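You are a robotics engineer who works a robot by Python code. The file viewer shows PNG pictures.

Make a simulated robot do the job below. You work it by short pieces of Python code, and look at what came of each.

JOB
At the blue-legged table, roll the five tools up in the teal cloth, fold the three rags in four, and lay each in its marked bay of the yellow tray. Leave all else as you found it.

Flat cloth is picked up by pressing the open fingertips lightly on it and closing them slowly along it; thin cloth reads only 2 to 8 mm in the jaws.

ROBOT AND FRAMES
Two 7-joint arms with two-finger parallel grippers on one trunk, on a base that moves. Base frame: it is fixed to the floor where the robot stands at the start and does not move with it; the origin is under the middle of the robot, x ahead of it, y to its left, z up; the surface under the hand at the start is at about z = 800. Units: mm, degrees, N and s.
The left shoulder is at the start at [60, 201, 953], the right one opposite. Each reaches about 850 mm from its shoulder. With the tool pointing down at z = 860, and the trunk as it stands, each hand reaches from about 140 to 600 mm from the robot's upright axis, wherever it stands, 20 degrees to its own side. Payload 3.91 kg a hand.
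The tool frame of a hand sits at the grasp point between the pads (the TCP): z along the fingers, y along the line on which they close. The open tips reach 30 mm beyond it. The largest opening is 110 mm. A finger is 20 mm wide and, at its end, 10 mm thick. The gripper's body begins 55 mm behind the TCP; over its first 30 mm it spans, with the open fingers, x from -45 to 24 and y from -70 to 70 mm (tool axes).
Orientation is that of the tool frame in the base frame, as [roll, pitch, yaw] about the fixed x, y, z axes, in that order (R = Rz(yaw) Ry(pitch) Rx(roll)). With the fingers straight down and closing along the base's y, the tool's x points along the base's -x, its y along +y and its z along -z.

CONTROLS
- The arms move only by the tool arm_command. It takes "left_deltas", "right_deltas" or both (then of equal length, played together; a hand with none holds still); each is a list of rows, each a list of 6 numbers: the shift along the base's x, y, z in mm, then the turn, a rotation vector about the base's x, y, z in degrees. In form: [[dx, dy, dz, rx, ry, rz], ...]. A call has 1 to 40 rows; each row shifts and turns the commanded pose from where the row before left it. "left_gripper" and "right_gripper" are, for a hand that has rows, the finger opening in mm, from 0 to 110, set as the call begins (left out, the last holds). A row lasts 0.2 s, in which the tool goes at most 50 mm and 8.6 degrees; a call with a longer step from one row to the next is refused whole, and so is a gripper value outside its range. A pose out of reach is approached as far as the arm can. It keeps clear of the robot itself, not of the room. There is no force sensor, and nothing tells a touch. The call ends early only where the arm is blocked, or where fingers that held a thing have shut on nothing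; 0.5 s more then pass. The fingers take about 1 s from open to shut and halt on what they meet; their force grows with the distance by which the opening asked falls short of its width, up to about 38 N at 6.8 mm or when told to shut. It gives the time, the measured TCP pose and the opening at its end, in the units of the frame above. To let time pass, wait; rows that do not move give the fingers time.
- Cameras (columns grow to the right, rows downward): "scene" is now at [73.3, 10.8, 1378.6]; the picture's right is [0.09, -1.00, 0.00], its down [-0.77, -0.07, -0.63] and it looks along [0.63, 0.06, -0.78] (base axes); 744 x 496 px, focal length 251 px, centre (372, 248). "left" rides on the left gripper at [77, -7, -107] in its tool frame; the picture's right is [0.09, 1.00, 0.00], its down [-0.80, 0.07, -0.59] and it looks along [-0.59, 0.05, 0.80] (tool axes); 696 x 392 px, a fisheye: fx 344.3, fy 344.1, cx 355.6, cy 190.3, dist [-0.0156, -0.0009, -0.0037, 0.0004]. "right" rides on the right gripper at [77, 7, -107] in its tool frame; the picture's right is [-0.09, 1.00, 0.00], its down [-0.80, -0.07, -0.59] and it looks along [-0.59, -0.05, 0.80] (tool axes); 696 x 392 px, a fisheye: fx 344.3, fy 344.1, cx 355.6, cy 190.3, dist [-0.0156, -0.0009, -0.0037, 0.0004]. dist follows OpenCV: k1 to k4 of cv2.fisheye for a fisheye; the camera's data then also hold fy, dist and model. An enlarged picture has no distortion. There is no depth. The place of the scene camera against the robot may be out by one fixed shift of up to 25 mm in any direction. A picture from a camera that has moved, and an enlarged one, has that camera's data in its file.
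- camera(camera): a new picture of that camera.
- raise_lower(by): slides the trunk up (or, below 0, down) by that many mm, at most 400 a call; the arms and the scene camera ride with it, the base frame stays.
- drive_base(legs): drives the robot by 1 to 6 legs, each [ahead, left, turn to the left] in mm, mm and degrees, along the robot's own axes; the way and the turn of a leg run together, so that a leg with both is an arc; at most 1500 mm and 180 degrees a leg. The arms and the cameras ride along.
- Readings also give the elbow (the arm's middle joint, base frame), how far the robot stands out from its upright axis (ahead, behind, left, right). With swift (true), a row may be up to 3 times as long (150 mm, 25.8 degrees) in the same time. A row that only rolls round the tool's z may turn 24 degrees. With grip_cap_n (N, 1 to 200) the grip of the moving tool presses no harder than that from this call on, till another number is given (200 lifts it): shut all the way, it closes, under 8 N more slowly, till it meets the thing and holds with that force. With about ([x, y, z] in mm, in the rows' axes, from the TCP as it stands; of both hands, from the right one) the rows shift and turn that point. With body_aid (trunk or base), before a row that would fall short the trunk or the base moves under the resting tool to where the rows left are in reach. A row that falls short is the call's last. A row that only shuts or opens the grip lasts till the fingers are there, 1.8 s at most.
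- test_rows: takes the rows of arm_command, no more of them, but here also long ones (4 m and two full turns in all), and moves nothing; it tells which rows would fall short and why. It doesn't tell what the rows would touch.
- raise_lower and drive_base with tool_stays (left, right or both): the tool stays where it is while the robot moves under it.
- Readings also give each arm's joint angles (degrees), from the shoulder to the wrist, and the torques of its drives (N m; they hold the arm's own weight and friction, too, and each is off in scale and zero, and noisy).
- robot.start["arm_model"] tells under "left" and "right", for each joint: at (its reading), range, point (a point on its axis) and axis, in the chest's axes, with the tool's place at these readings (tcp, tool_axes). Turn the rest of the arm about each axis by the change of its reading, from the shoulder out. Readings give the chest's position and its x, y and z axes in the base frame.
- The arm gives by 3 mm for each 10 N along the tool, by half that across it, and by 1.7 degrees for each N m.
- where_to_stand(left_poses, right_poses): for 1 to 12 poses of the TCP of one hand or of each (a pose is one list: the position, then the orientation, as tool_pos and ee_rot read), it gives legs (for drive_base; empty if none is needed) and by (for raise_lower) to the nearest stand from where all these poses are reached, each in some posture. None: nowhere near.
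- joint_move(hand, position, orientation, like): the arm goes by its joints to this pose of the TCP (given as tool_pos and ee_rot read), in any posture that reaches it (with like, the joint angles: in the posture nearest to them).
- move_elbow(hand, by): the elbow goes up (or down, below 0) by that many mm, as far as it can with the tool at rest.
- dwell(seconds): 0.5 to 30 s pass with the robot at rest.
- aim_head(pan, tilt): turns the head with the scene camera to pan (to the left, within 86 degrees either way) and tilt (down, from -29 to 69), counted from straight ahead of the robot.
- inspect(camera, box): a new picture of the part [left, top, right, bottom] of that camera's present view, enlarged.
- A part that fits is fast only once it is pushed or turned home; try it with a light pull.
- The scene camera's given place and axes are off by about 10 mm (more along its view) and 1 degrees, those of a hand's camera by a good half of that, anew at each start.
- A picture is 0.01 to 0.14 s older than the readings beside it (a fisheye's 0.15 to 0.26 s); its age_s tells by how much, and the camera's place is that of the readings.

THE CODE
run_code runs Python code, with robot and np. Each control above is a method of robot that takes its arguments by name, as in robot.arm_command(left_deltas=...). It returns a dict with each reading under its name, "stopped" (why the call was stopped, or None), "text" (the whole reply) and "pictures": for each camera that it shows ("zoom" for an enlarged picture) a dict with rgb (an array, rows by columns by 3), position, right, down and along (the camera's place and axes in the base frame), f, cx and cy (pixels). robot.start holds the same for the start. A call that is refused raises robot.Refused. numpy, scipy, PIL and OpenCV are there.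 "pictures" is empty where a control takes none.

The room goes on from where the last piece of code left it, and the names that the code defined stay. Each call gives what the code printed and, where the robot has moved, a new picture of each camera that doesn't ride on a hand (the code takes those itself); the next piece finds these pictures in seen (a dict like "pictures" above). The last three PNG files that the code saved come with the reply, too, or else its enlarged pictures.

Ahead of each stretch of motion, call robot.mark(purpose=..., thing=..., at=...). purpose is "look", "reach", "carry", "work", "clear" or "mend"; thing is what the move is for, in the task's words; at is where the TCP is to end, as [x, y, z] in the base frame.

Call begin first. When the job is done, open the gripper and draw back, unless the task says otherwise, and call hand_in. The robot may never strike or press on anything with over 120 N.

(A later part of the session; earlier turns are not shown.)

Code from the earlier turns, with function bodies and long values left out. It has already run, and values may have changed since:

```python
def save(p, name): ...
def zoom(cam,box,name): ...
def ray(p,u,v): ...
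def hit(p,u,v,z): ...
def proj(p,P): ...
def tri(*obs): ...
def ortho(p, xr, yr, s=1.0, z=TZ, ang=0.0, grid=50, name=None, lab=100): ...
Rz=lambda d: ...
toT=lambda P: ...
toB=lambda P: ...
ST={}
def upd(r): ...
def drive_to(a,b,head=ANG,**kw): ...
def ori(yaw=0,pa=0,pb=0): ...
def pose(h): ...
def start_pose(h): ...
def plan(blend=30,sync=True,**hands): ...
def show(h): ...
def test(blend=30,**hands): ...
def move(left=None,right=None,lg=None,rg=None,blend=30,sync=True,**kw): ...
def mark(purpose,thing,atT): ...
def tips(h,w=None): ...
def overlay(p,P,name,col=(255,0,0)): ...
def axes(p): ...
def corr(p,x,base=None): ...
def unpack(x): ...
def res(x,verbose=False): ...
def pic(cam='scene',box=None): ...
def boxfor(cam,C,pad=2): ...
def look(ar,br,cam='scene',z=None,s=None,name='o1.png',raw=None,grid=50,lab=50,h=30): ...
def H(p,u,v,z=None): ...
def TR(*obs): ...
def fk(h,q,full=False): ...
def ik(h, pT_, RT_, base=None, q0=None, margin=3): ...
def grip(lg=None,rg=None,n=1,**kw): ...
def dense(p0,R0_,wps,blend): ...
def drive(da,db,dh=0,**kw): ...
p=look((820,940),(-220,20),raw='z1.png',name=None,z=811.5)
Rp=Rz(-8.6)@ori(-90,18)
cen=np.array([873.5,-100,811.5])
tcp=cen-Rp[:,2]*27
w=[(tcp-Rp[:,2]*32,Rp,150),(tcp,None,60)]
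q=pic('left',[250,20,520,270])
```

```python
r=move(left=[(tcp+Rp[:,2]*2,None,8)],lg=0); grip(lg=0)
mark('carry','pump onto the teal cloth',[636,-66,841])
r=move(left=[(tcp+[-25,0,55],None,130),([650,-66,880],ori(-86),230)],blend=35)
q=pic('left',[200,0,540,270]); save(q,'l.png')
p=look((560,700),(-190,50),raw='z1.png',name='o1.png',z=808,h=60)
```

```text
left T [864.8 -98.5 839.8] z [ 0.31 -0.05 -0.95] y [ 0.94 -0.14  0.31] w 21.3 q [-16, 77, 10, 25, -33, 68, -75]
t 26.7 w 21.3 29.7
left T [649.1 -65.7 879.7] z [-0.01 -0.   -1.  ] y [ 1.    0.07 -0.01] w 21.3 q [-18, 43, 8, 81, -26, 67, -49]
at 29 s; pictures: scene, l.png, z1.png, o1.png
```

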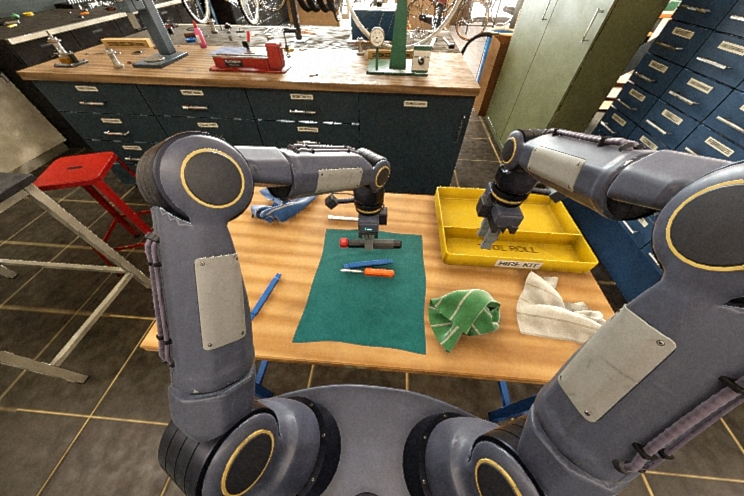

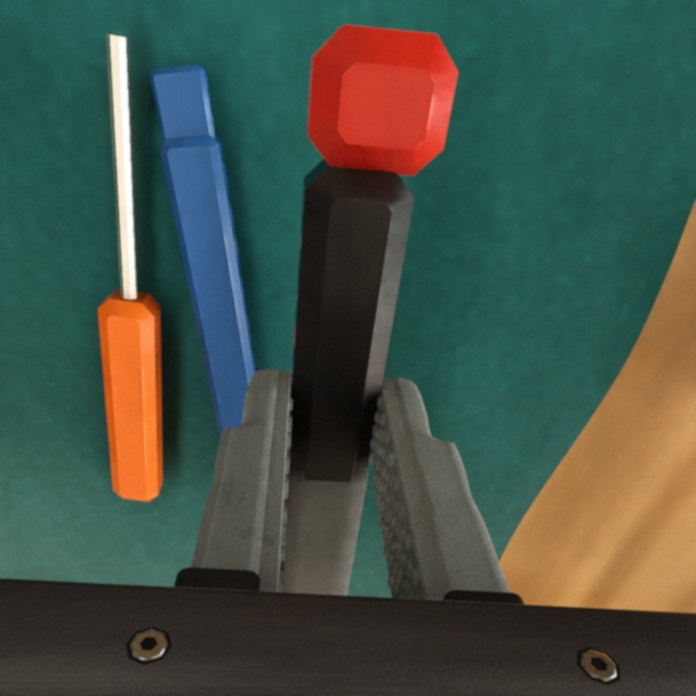

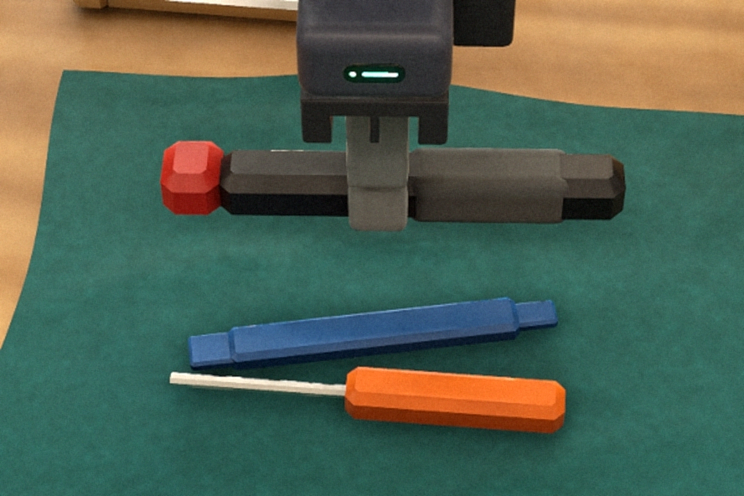

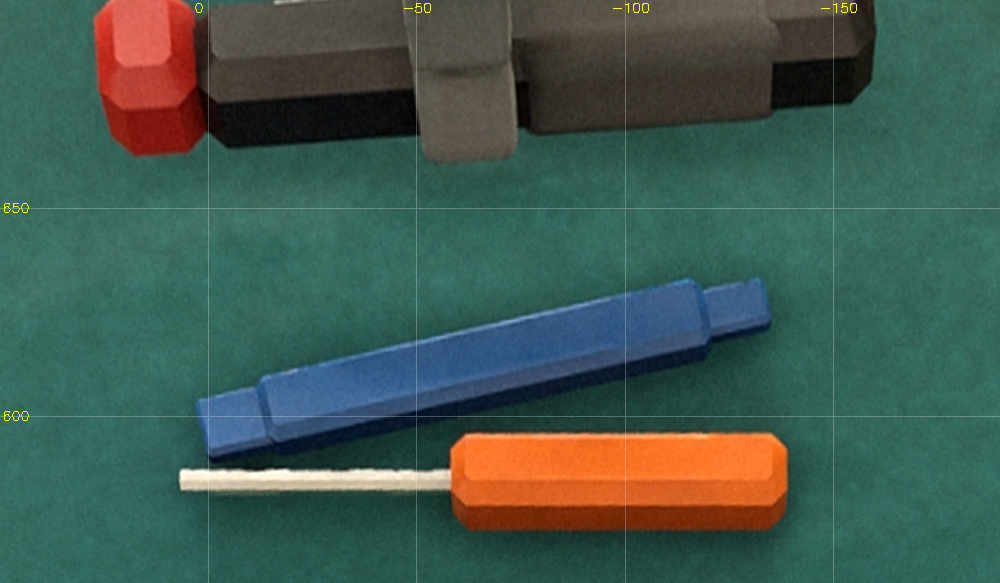

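```python
r=move(left=[([642,-66,855],ori(-87),100),([641,-66,842.5],None,40)],blend=8)
grip(lg=30)
mark('reach','gauge (tool)',[787,12,860])
r=move(left=[([641,-66,885],None,120),([786,12,880],ori(-91.2),240)],blend=25,lg=32)
q=look((740,830),(-100,110),cam='left',z=806,raw='l.png',h=10,name=None)
print(H(q,*proj(q,toB([788,83.6,807])),807))
overlay(q,toB(np.array([[788,83.6,807],[785.4,-44.4,807]])),'l.png')
p=look((560,700),(-190,50),raw='z1.png',name=None,z=808,h=30)
```

```text
left T [641.2 -66.2 846.7] z [ 0.   -0.01 -1.  ] y [1.   0.05 0.  ] w 21.3 q [-17, 45, 8, 85, -27, 61, -49]
t 30.8 w 30.2 29.7
left T [785.7  12.1 880.7] z [-0.   -0.01 -1.  ] y [ 1.   -0.02 -0.  ] w 33.2 q [-8, 60, 8, 42, -27, 83, -74]
[788.   83.6 807. ]
at 33 s; pictures: scene, l.png, z1.png
```

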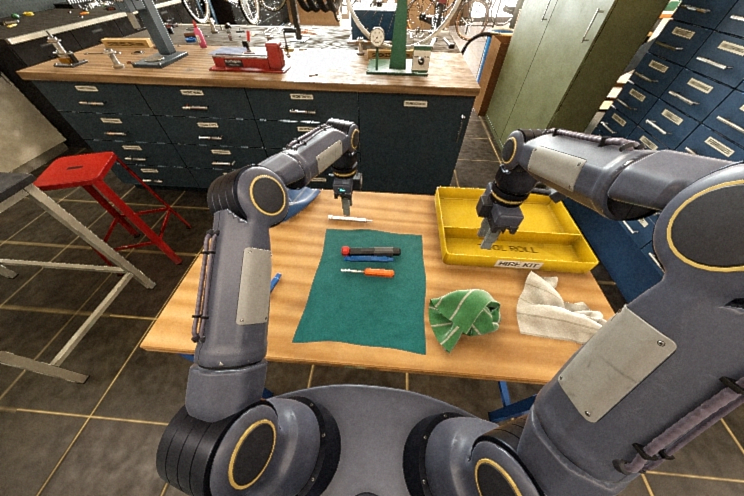

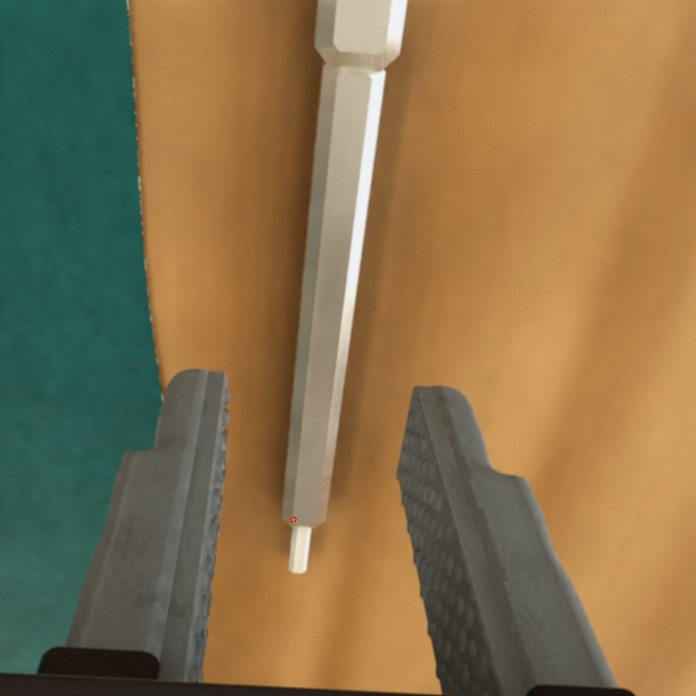

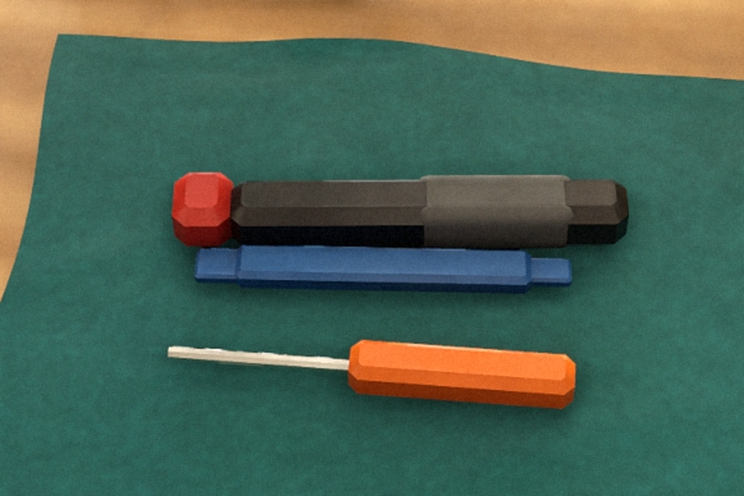

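```python
print('lever',H(p,195,262,809),H(p,571,268,809),'sd',H(p,350,362,811),H(p,575,376,811),'pump',H(p,173,208,815),H(p,628,208,813))
print('gauge',H(q,352,62,806),H(q,304,524,806))
g=np.array([788.5,38,833.5])
mark('reach','gauge (tool)',g)
r=move(left=[(g+[0,0,25],None,120),(g,None,60)],blend=12)
grip(lg=0)
mark('carry','gauge onto the teal cloth',[602,-40,842])
r=move(left=[(g+[0,0,50],None,130),([602,-40,872],ori(-89),230)],blend=30)
q=pic('left',[200,0,540,270]); save(q,'l.png')
p=look((560,700),(-190,50),raw='z1.png',name=None,z=808,h=60)
```

```text
lever [624.4   2.9 809. ] [ 634.1 -136.2  809. ] sd [583.7 -59.1 811. ] [ 584.8 -138.9  811. ] pump [644.4  13.8 815. ] [ 661.4 -156.6  813. ]
gauge [789.8  66.2 806. ] [788.6 -46.6 806. ]
left T [787.8  38.4 833.5] z [-0. -0. -1.] y [ 1.   -0.02 -0.  ] w 33.2 q [-4, 62, 8, 46, -27, 77, -75]
t 35.1 w 10.8 29.7
left T [602.  -39.7 872.8] z [-0. -0. -1.] y [ 1.    0.02 -0.  ] w 10.8 q [-15, 36, 10, 94, -28, 62, -50]
at 37 s; pictures: scene, l.png, z1.png
```

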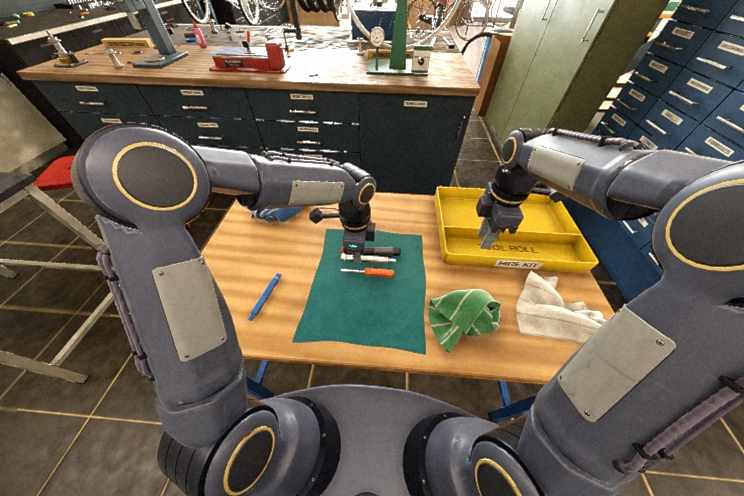

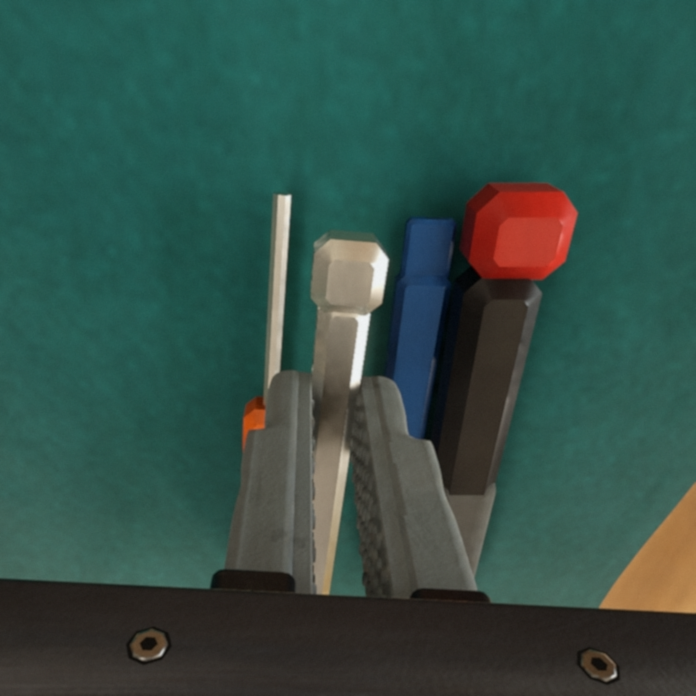

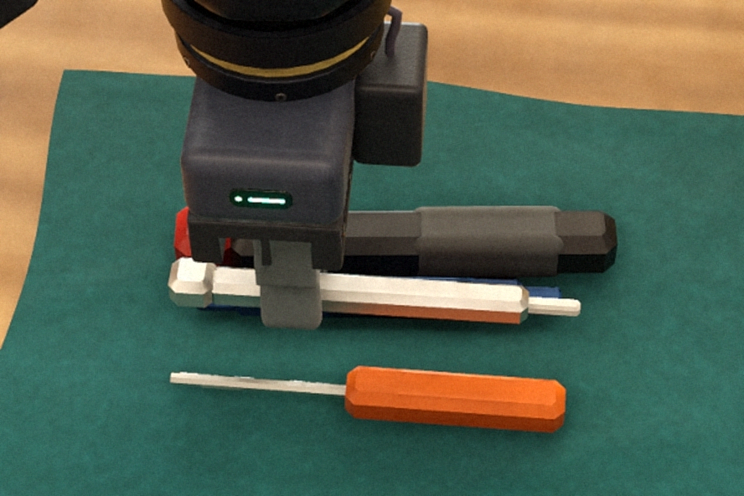

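```python
r=move(left=[([603,-40,837],None,70)])
grip(lg=16)
mark('reach','second tyre lever (tool)',[491.3,185.6,831.5])
r=move(left=[([603,-40,875],None,120),([491.3,185.6,875],ori(-11.3),240)],blend=25,lg=None)
q=look((410,580),(130,240),cam='left',z=806,raw='l.png',h=10,name=None)
overlay(q,toB(np.array([[423.7,199.1,805.2],[558.9,172.1,805.5]])),'l.png')
p=look((560,700),(-190,50),raw='z1.png',name='o1.png',z=811,h=30)
```

```text
left T [603.4 -39.9 837.6] z [-0. -0. -1.] y [ 1.    0.02 -0.  ] w 10.8 q [-14, 39, 9, 96, -29, 57, -49]
t 39.1 w 15.9 29.7
left T [491.6 185.4 875.9] z [ 0.  0. -1.] y [0.2  0.98 0.  ] w 15.9 q [-2, 7, -12, 118, -23, 53, -7]
at 43 s; pictures: scene, l.png, z1.png, o1.png
```

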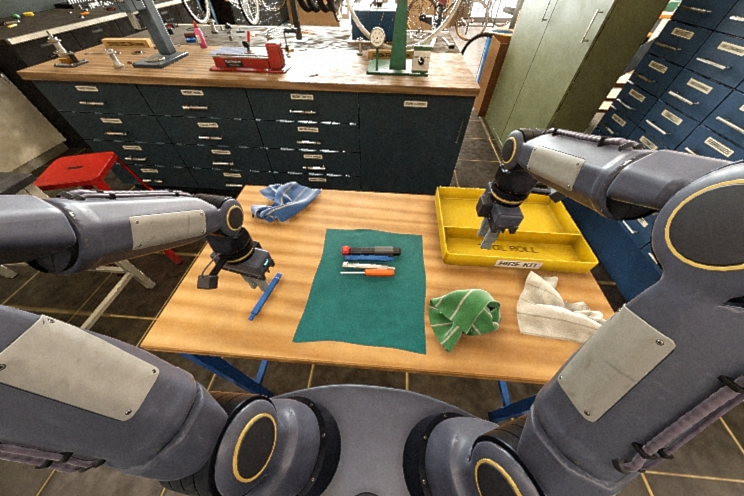

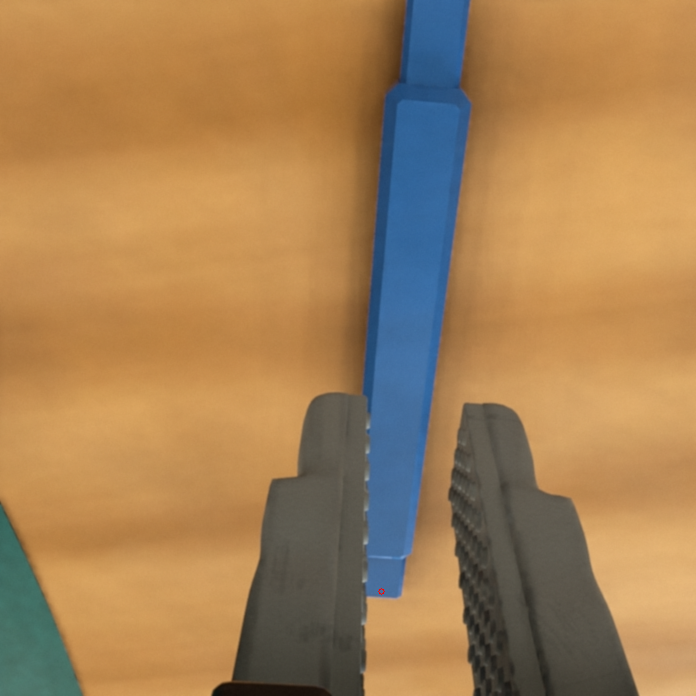

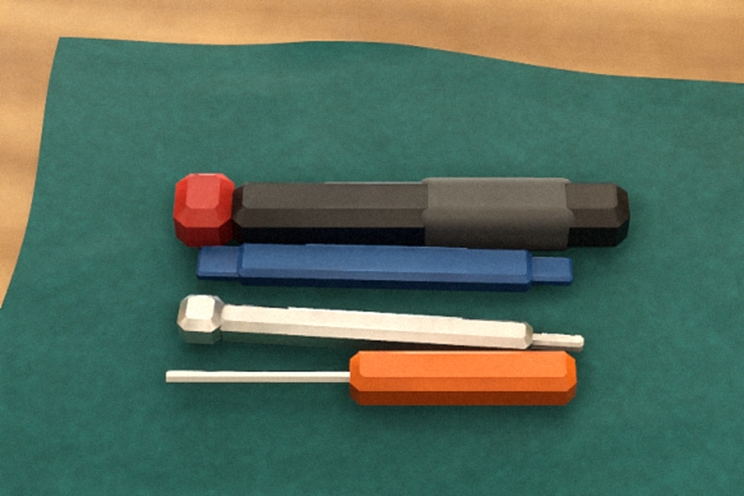

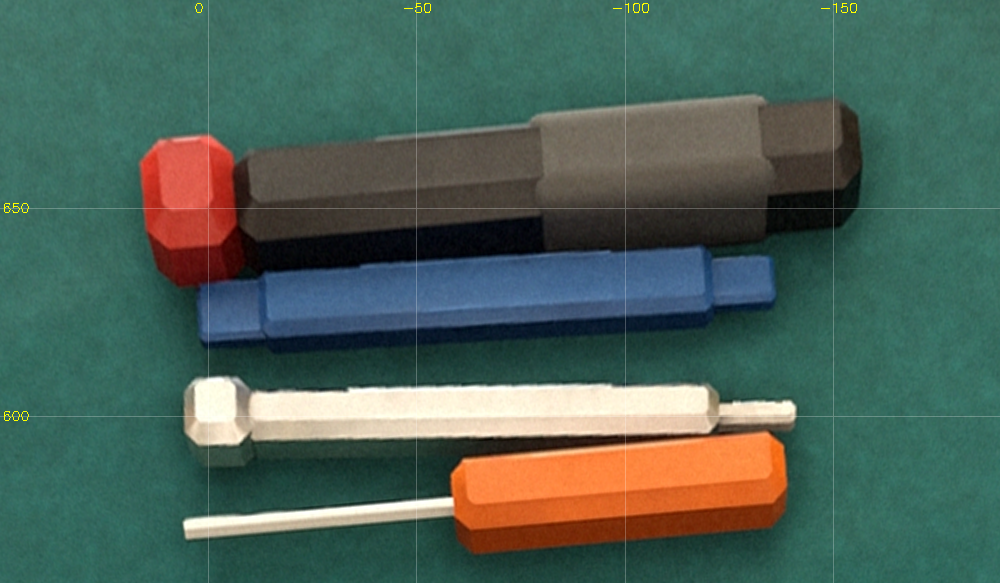

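```python
r=move(left=[([491.3,185.6,832],None,60)],lg=34)
grip(lg=0)
mark('carry','second tyre lever onto the teal cloth',[623,-67,845])
r=move(left=[([491.3,185.6,885],None,130),([623,-67,880],ori(-87),230),([623,-67,846],None,60)],blend=25)
q=pic('left',[200,0,540,270]); save(q,'l.png')
p=look((560,700),(-190,50),raw='z1.png',name=None,z=808,h=60)
```

```text
left T [491.3 185.4 831.8] z [-0.  0. -1.] y [0.2  0.98 0.  ] w 33.8 q [0, 13, -13, 121, -24, 44, -6]
t 45.0 w 14.9 29.7
left T [623.5 -67.6 846.6] z [-0. -0. -1.] y [ 1.    0.05 -0.  ] w 14.9 q [-16, 43, 10, 89, -29, 61, -46]
at 48 s; pictures: scene, l.png, z1.png
```

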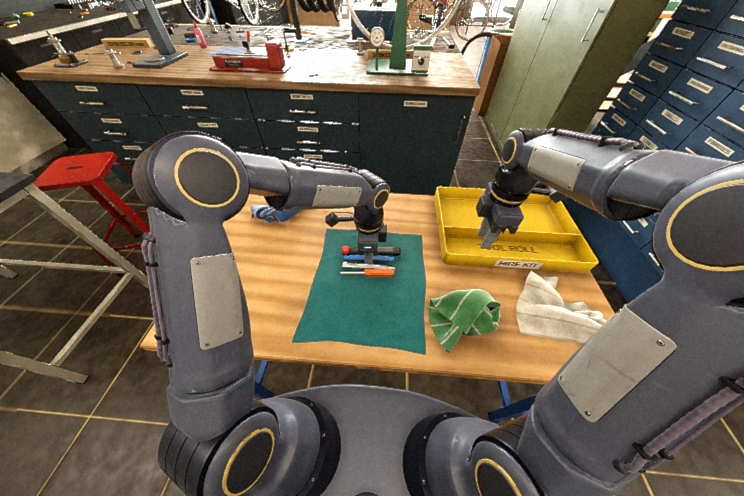

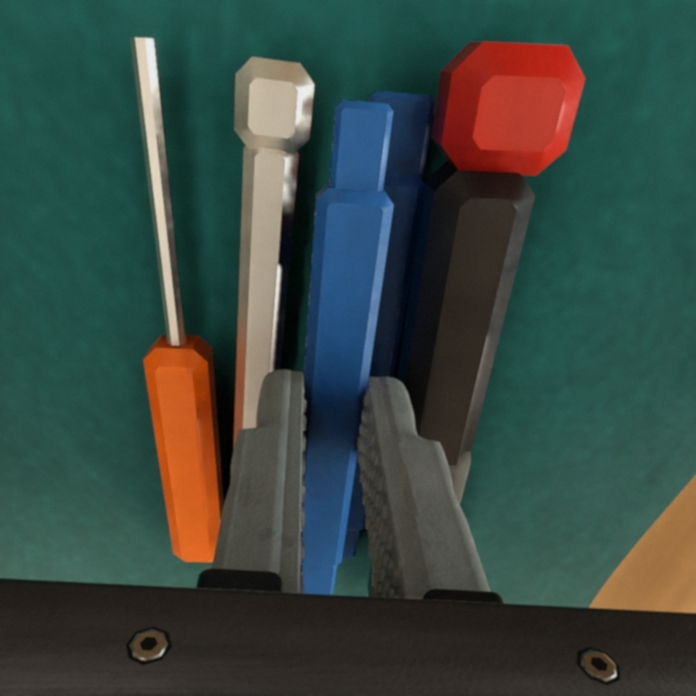

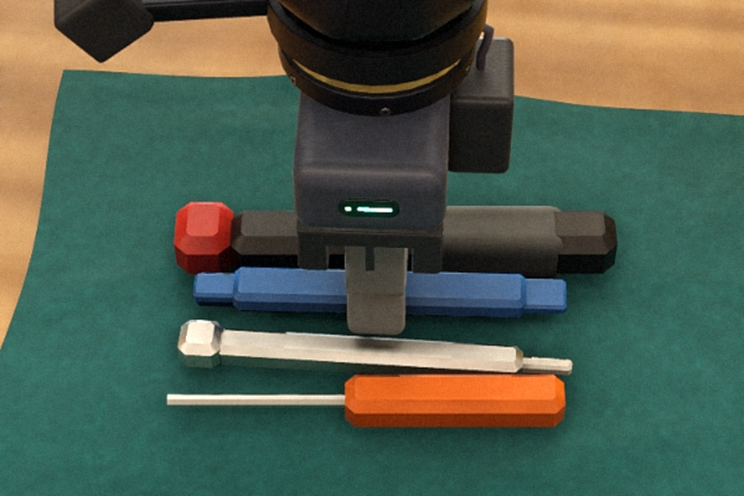

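```python
r=move(left=[([625,-67,845],None,30)])
grip(lg=19)
mark('work','bunch the five tools on the cloth',[618,-85,836])
r=move(left=[([624,-70,872],None,90)])
r=move(left=[([618,-85,868],None,40)],lg=108)
p=look((540,700),(-190,50),raw='z1.png',name='o1.png',z=811,h=30)
q=pic('left',[150,0,590,270]); save(q,'l.png')
```

```text
left T [625.3 -68.  845.8] z [-0. -0. -1.] y [ 1.    0.05 -0.  ] w 14.9 q [-16, 43, 10, 88, -29, 61, -46]
t 49.9 w 18.9 29.7
left T [624.4 -70.2 871.8] z [-0.  0. -1.] y [ 1.    0.05 -0.  ] w 18.9 q [-17, 41, 11, 87, -28, 64, -46]
left T [618.2 -84.8 867.8] z [-0.  0. -1.] y [1.   0.05 0.  ] w 108.0 q [-19, 42, 11, 87, -28, 64, -44]
at 53 s; pictures: scene, z1.png, o1.png, l.png
```

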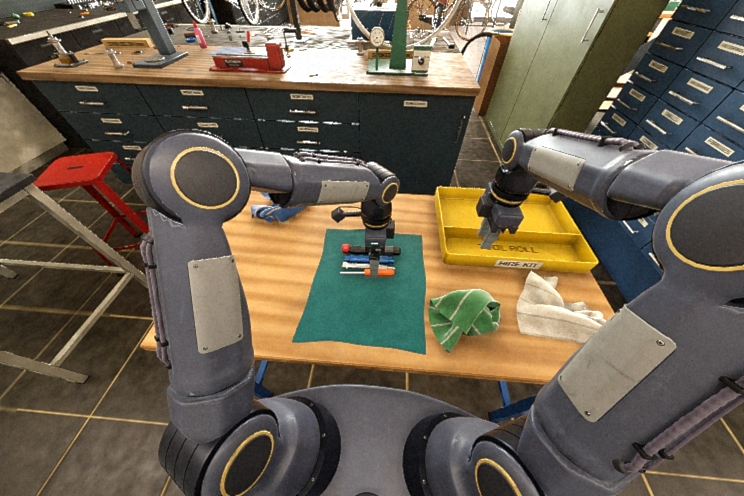

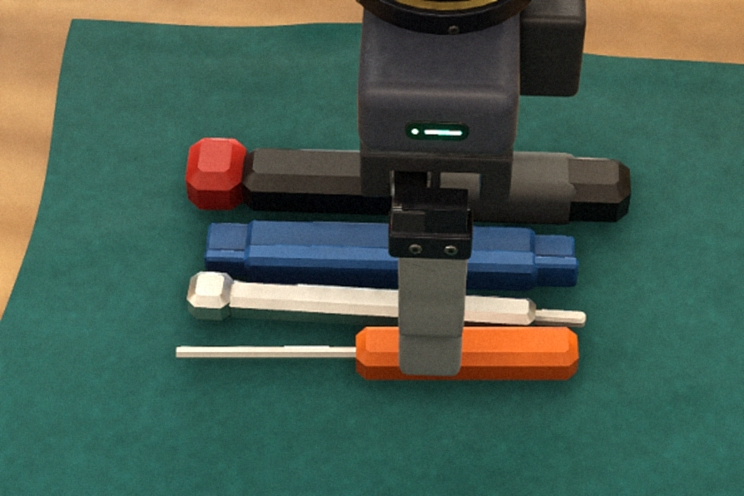

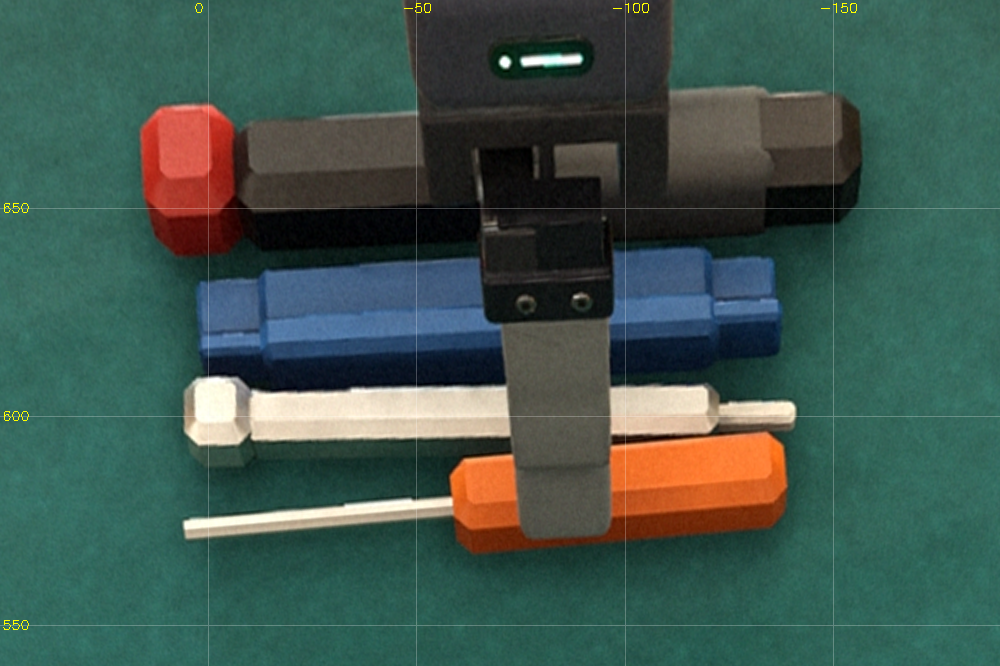

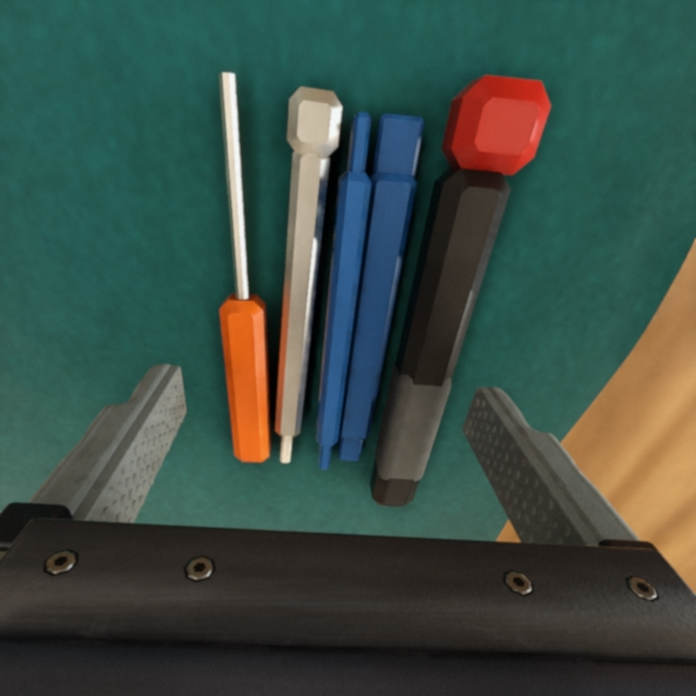

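```python
r=move(left=[([620,-85,850],None,60),([620,-85,835.5],None,50)],blend=5)
r=move(left=[([611,-85,835.5],ori(-90),9)],lg=58,grip_cap_n=7)
p=look((540,700),(-190,50),raw='z1.png',name=None,z=811,h=30)
q=pic('left',[150,0,590,270]); save(q,'l.png')
```

```text
left T [620.2 -84.7 835.7] z [-0.  0. -1.] y [1.   0.05 0.  ] w 108.0 q [-18, 45, 10, 89, -30, 59, -43]
left T [611.4 -85.3 835.9] z [ 0.  0. -1.] y [ 1. -0.  0.] w 87.2 q [-18, 44, 10, 91, -30, 59, -45]
at 56 s; pictures: scene, z1.png, l.png
```

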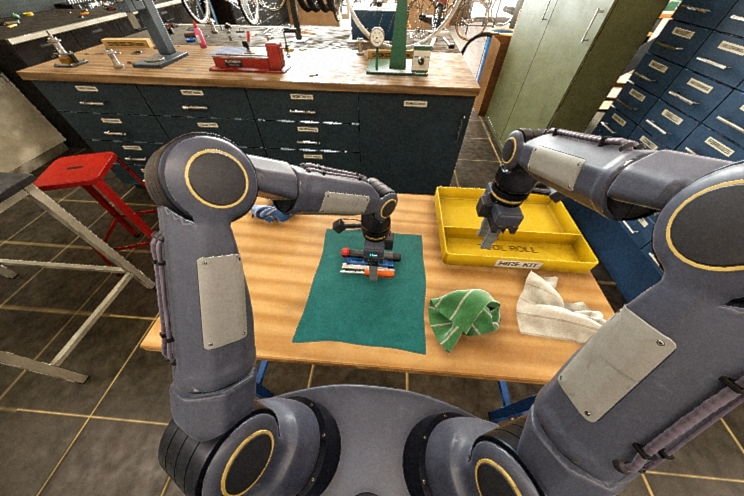

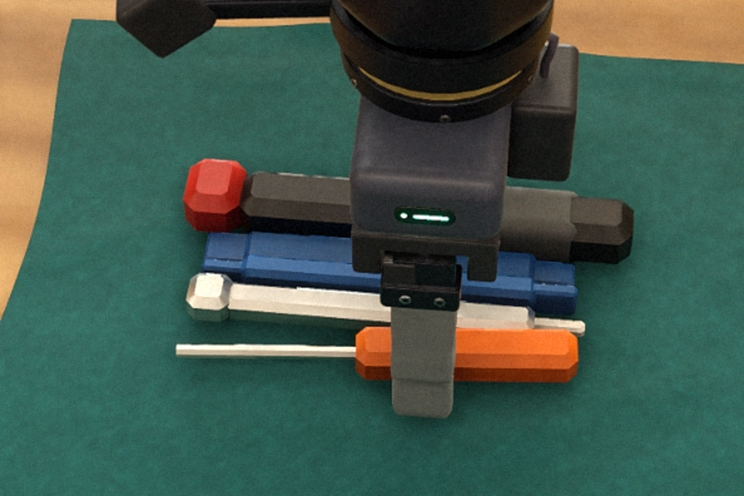

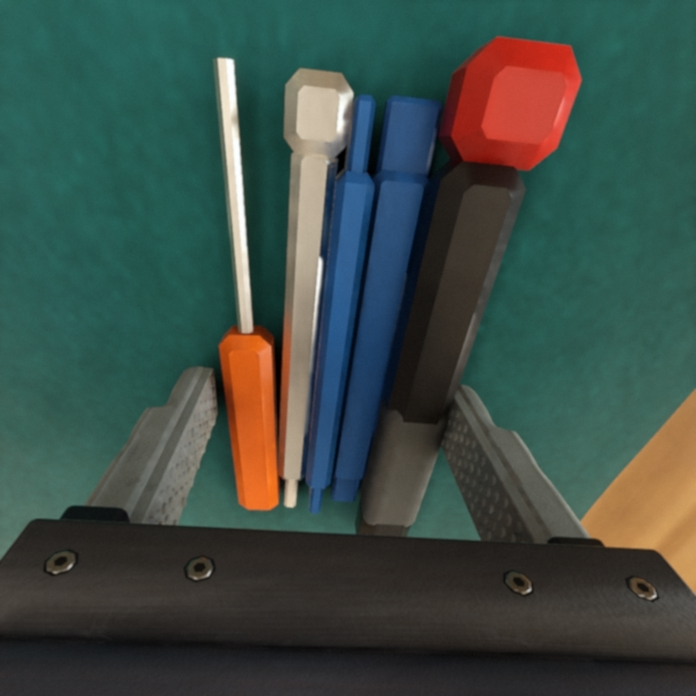

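```python
grip(lg=60,grip_cap_n=16)
p=look((540,700),(-190,50),raw='z1.png',name=None,z=811,h=30)
q=pic('left',[150,0,590,270]); save(q,'l.png')
```

```text
t 63.3 w 75.3 29.7
at 64 s; pictures: scene, z1.png, l.png
```

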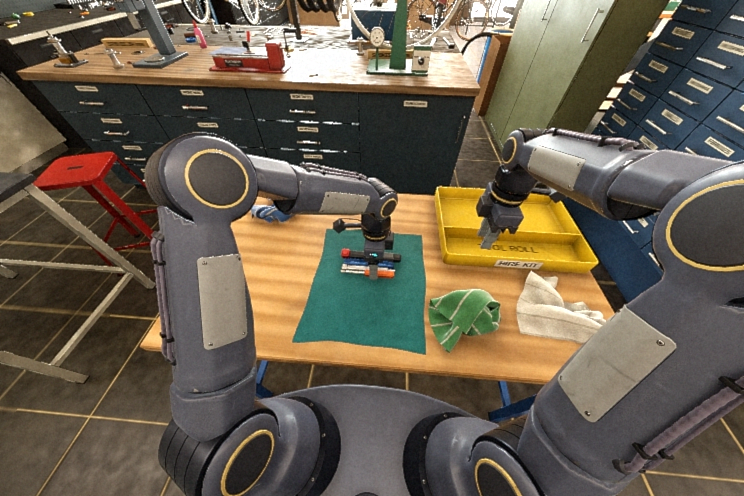

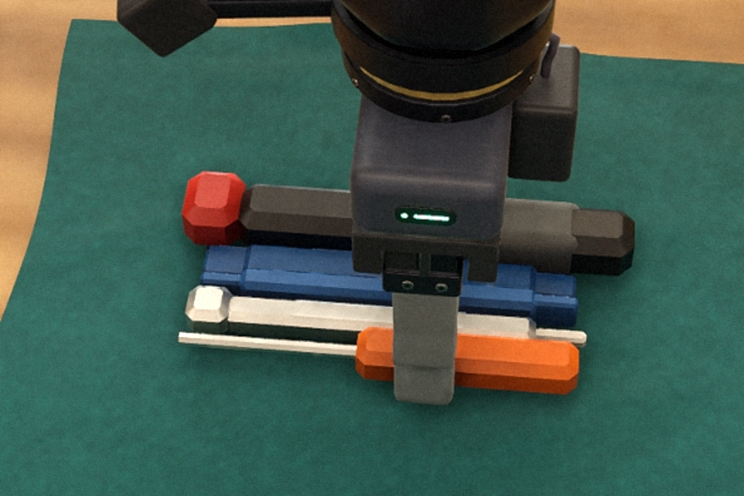

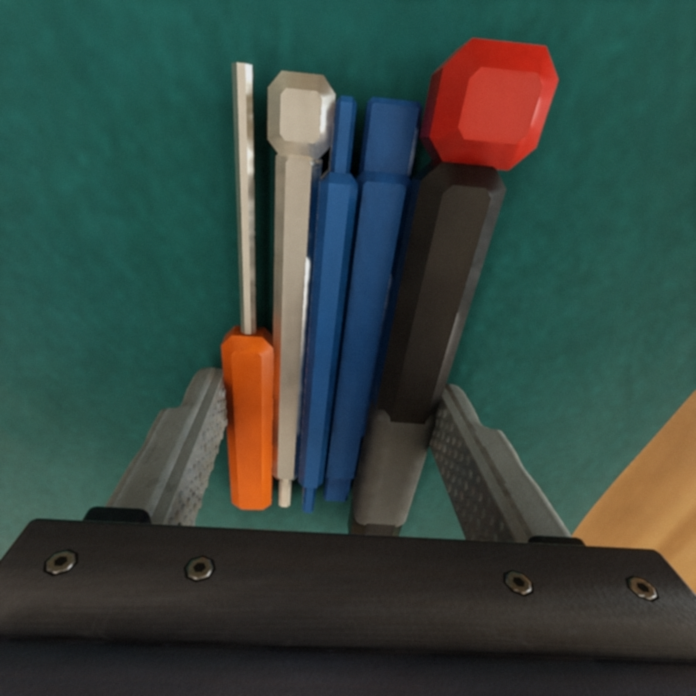

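```python
Rp=ori(-90,10); near=np.array([573.5,-85,805.5]); tcp=near+Rp[:,1]*31-Rp[:,2]*30
print(tcp)
r=move(left=[(tcp,Rp,9)],lg=56)
p=look((540,700),(-190,50),raw='z1.png',name=None,z=811,h=30)
q=pic('left',[150,0,590,270]); save(q,'l.png')
```

```text
[598.81959501 -85.         840.4273261 ]
left T [598.9 -85.4 841.4] z [ 0.17 -0.   -0.99] y [ 0.99 -0.    0.17] w 75.3 q [-23, 39, 7, 100, -37, 48, -36]
at 68 s; pictures: scene, z1.png, l.png
```

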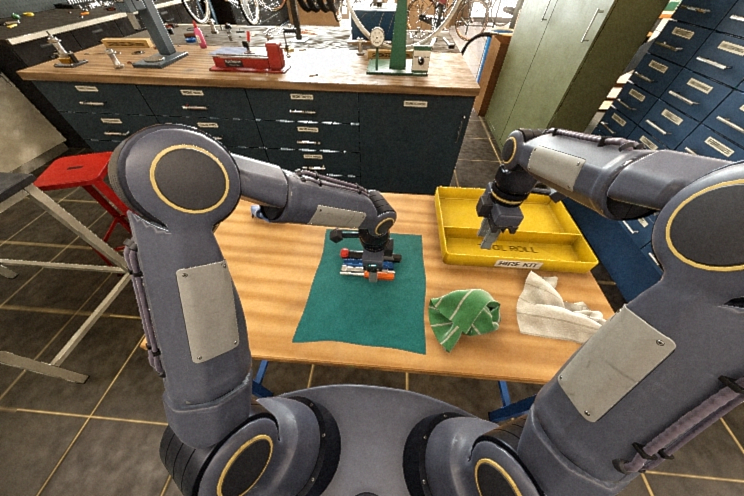

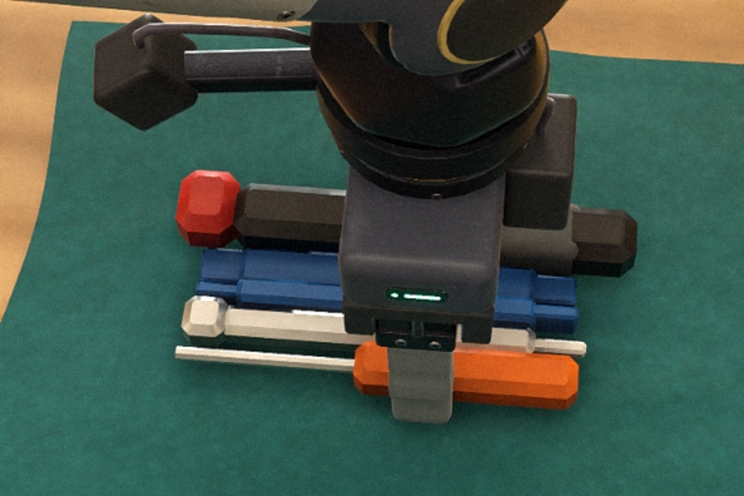

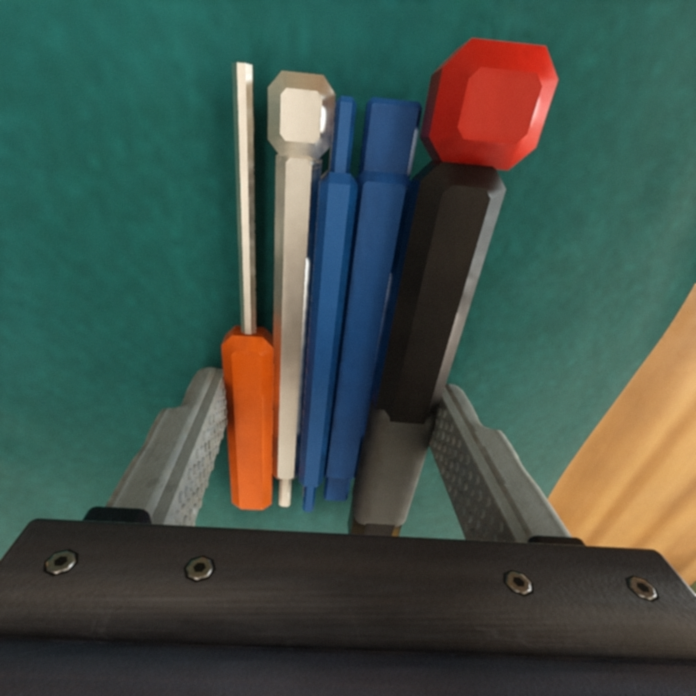

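```python
r=move(left=[([612,-85,841],ori(-90,4),40),([626,-85,836],ori(-90),30)],blend=5)
grip(lg=84)
mark('reach','pump (tool)',[652,-68,843])
r=move(left=[([626,-85,864],None,90)])
p=look((560,700),(-190,50),raw='z1.png',name=None,z=811,h=30)
q=look((560,700),(-190,50),cam='left',raw='l.png',name='o1.png',z=812,grid=10,lab=20)
```

```text
left T [626.  -85.  836.6] z [-0.01 -0.   -1.  ] y [ 1.   -0.   -0.01] w 75.3 q [-17, 46, 10, 87, -30, 60, -47]
t 72.4 w 84.2 29.7
left T [625.6 -84.6 863.6] z [-0.  0. -1.] y [ 1. -0. -0.] w 84.2 q [-18, 44, 11, 86, -29, 64, -47]
at 74 s; pictures: scene, z1.png, l.png, o1.png
```

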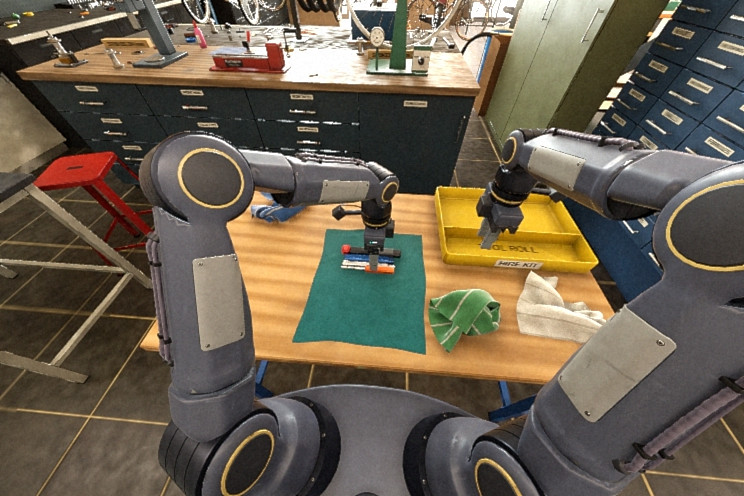

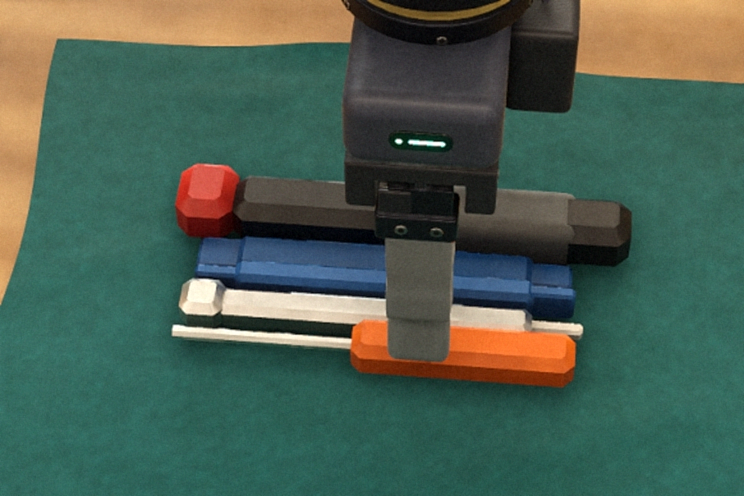

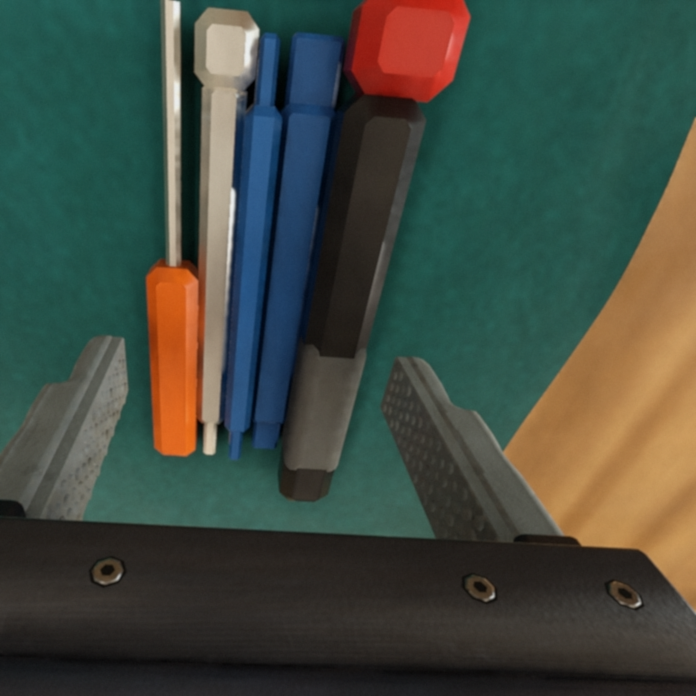

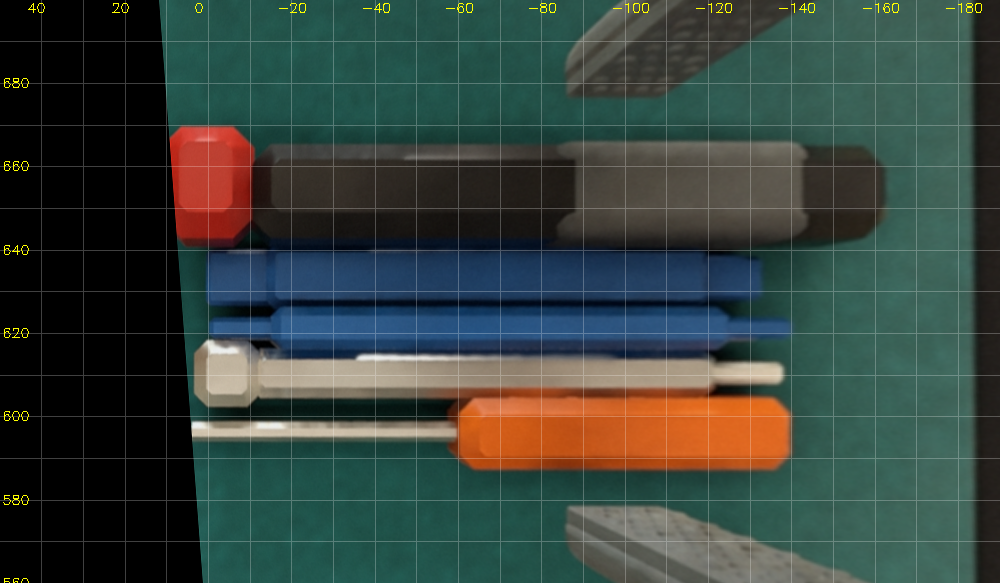

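```python
r=move(left=[([654,-68,860],None,60),([654,-68,842.5],None,40)],lg=31,blend=4,grip_cap_n=30)
grip(lg=0)
mark('carry','pump onto the other tools',[610,-66,858])
r=move(left=[([654,-68,868],None,60),([610,-66,870],None,70),([610,-66,860],None,25)],blend=8)
p=look((560,700),(-190,50),raw='z1.png',name=None,z=811,h=40)
q=pic('left',[200,0,540,270]); save(q,'l.png')
```

```text
left T [654.  -68.2 846.5] z [-0.01  0.   -1.  ] y [ 1.   -0.   -0.01] w 32.1 q [-15, 47, 10, 81, -29, 64, -51]
t 75.8 w 21.3 29.7
left T [609.6 -66.2 863. ] z [ 0.  0. -1.] y [ 1. -0.  0.] w 21.3 q [-17, 40, 11, 91, -29, 62, -48]
at 78 s; pictures: scene, z1.png, l.png
```

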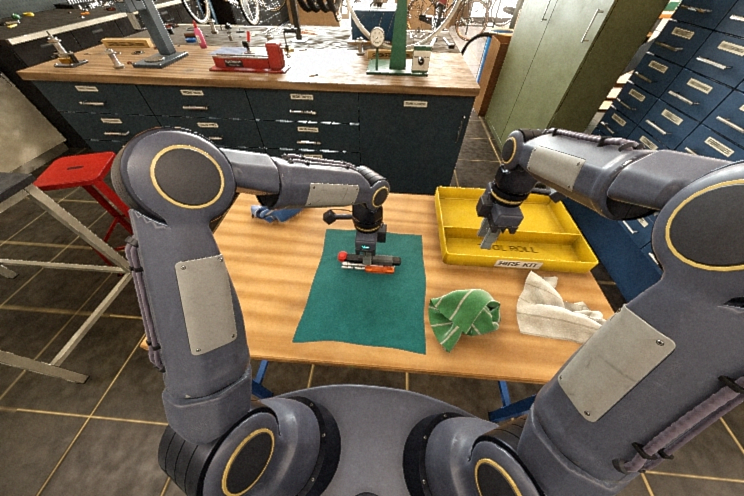

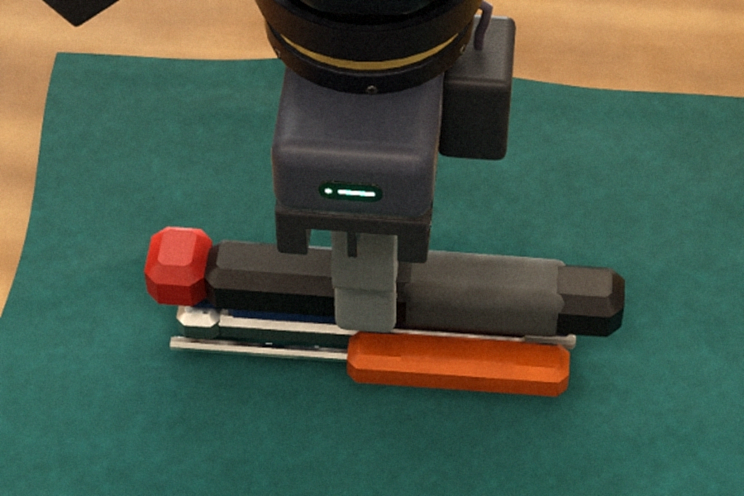

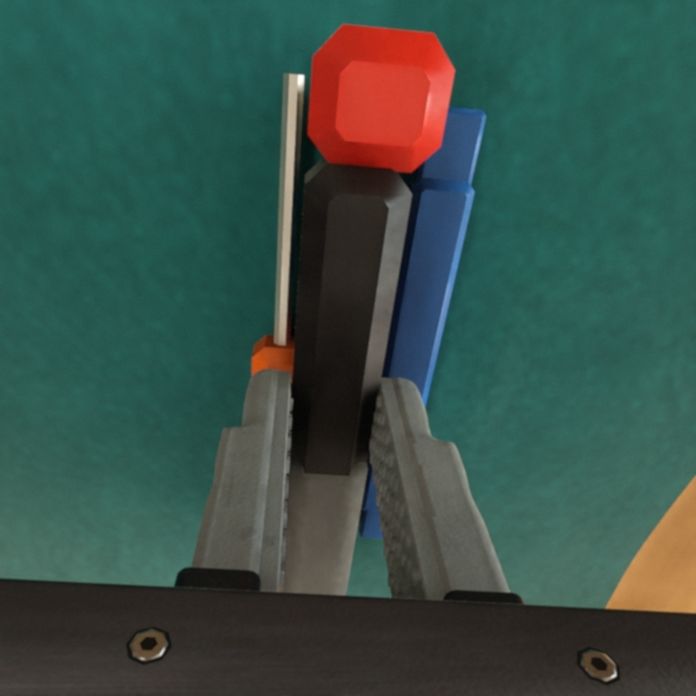

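```python
r=move(left=[([610,-66,862],None,10)])
grip(lg=30)
mark('reach','far edge of the teal cloth',[722,40,860])
r=move(left=[([610,-66,895],None,90),([722,40,870],None,200)],right=[([680,-290,940],None,200),([722,-180,870],None,200)],lg=32,rg=32,blend=25)
p=look((560,780),(-250,110),raw='z1.png',name='o1.png',h=40,grid=10)
```

```text
left T [609.9 -65.9 863.1] z [-0.  0. -1.] y [ 1. -0. -0.] w 21.3 q [-17, 40, 11, 91, -29, 62, -48]
t 81.0 w 30.2 29.7
left T [722.1  40.1 870.4] z [ 0. -0. -1.] y [ 1. -0.  0.] w 33.2 q [-4, 47, 10, 68, -28, 72, -68]
right T [ 722.1 -181.4  869.3] z [-0.  0. -1.] y [-1.  0.  0.] w 32.7 q [-26, 54, -16, 63, -6, 70, -72]
at 84 s; pictures: scene, z1.png, o1.png
```

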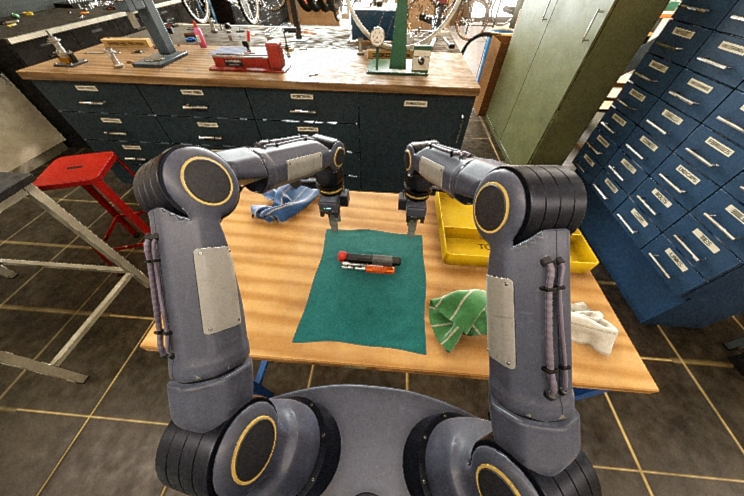

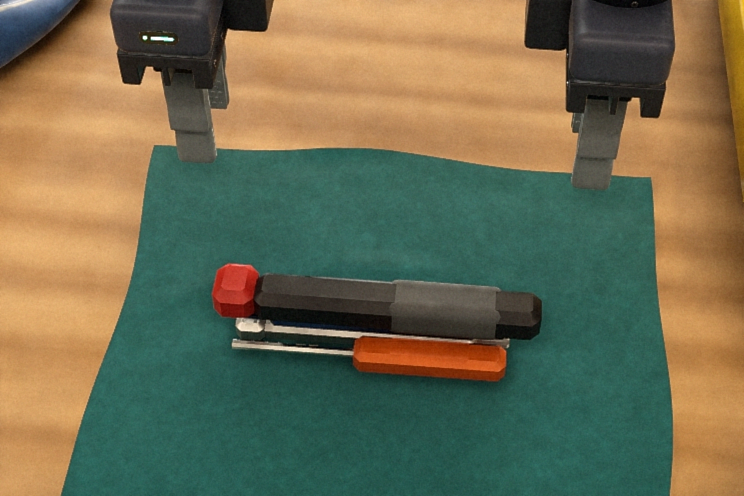

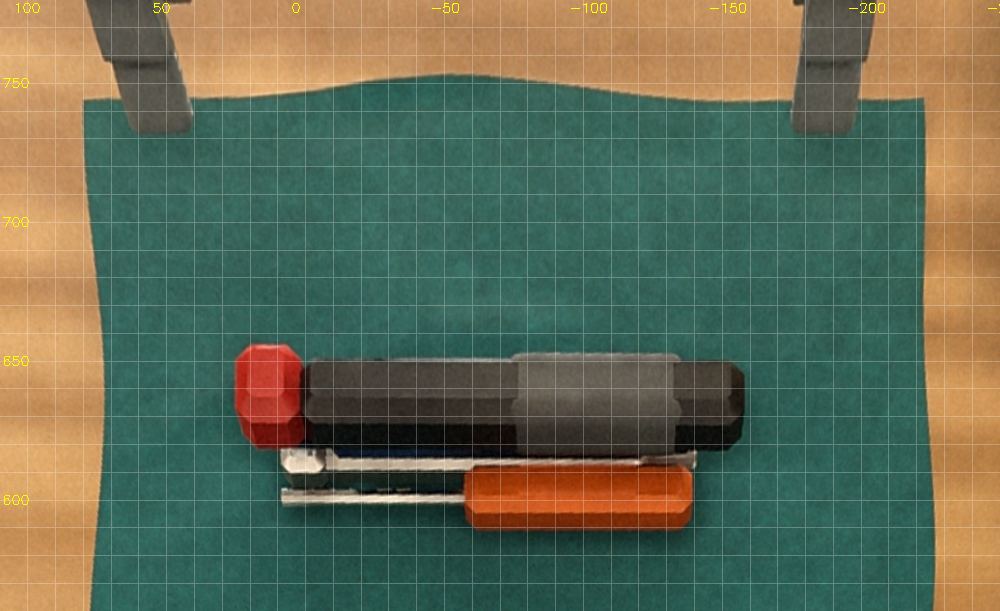

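```python
r=move(left=[([721,40,845],None,80),([721,40,831],None,30)],right=[([721,-179,845],None,80),([721,-179,831],None,30)],blend=3)
q=pic('left',[230,40,510,270]); save(q,'l.png'); q=pic('right',[230,40,510,270]); save(q,'r.png')
```

```text
left T [720.6  39.9 831.8] z [ 0. -0. -1.] y [ 1. -0.  0.] w 33.2 q [-3, 50, 9, 70, -29, 66, -68]
right T [ 721.3 -180.1  831. ] z [-0.  0. -1.] y [-1.  0.  0.] w 31.9 q [-26, 56, -18, 65, -5, 65, -73]
at 86 s; pictures: scene, l.png, r.png
```

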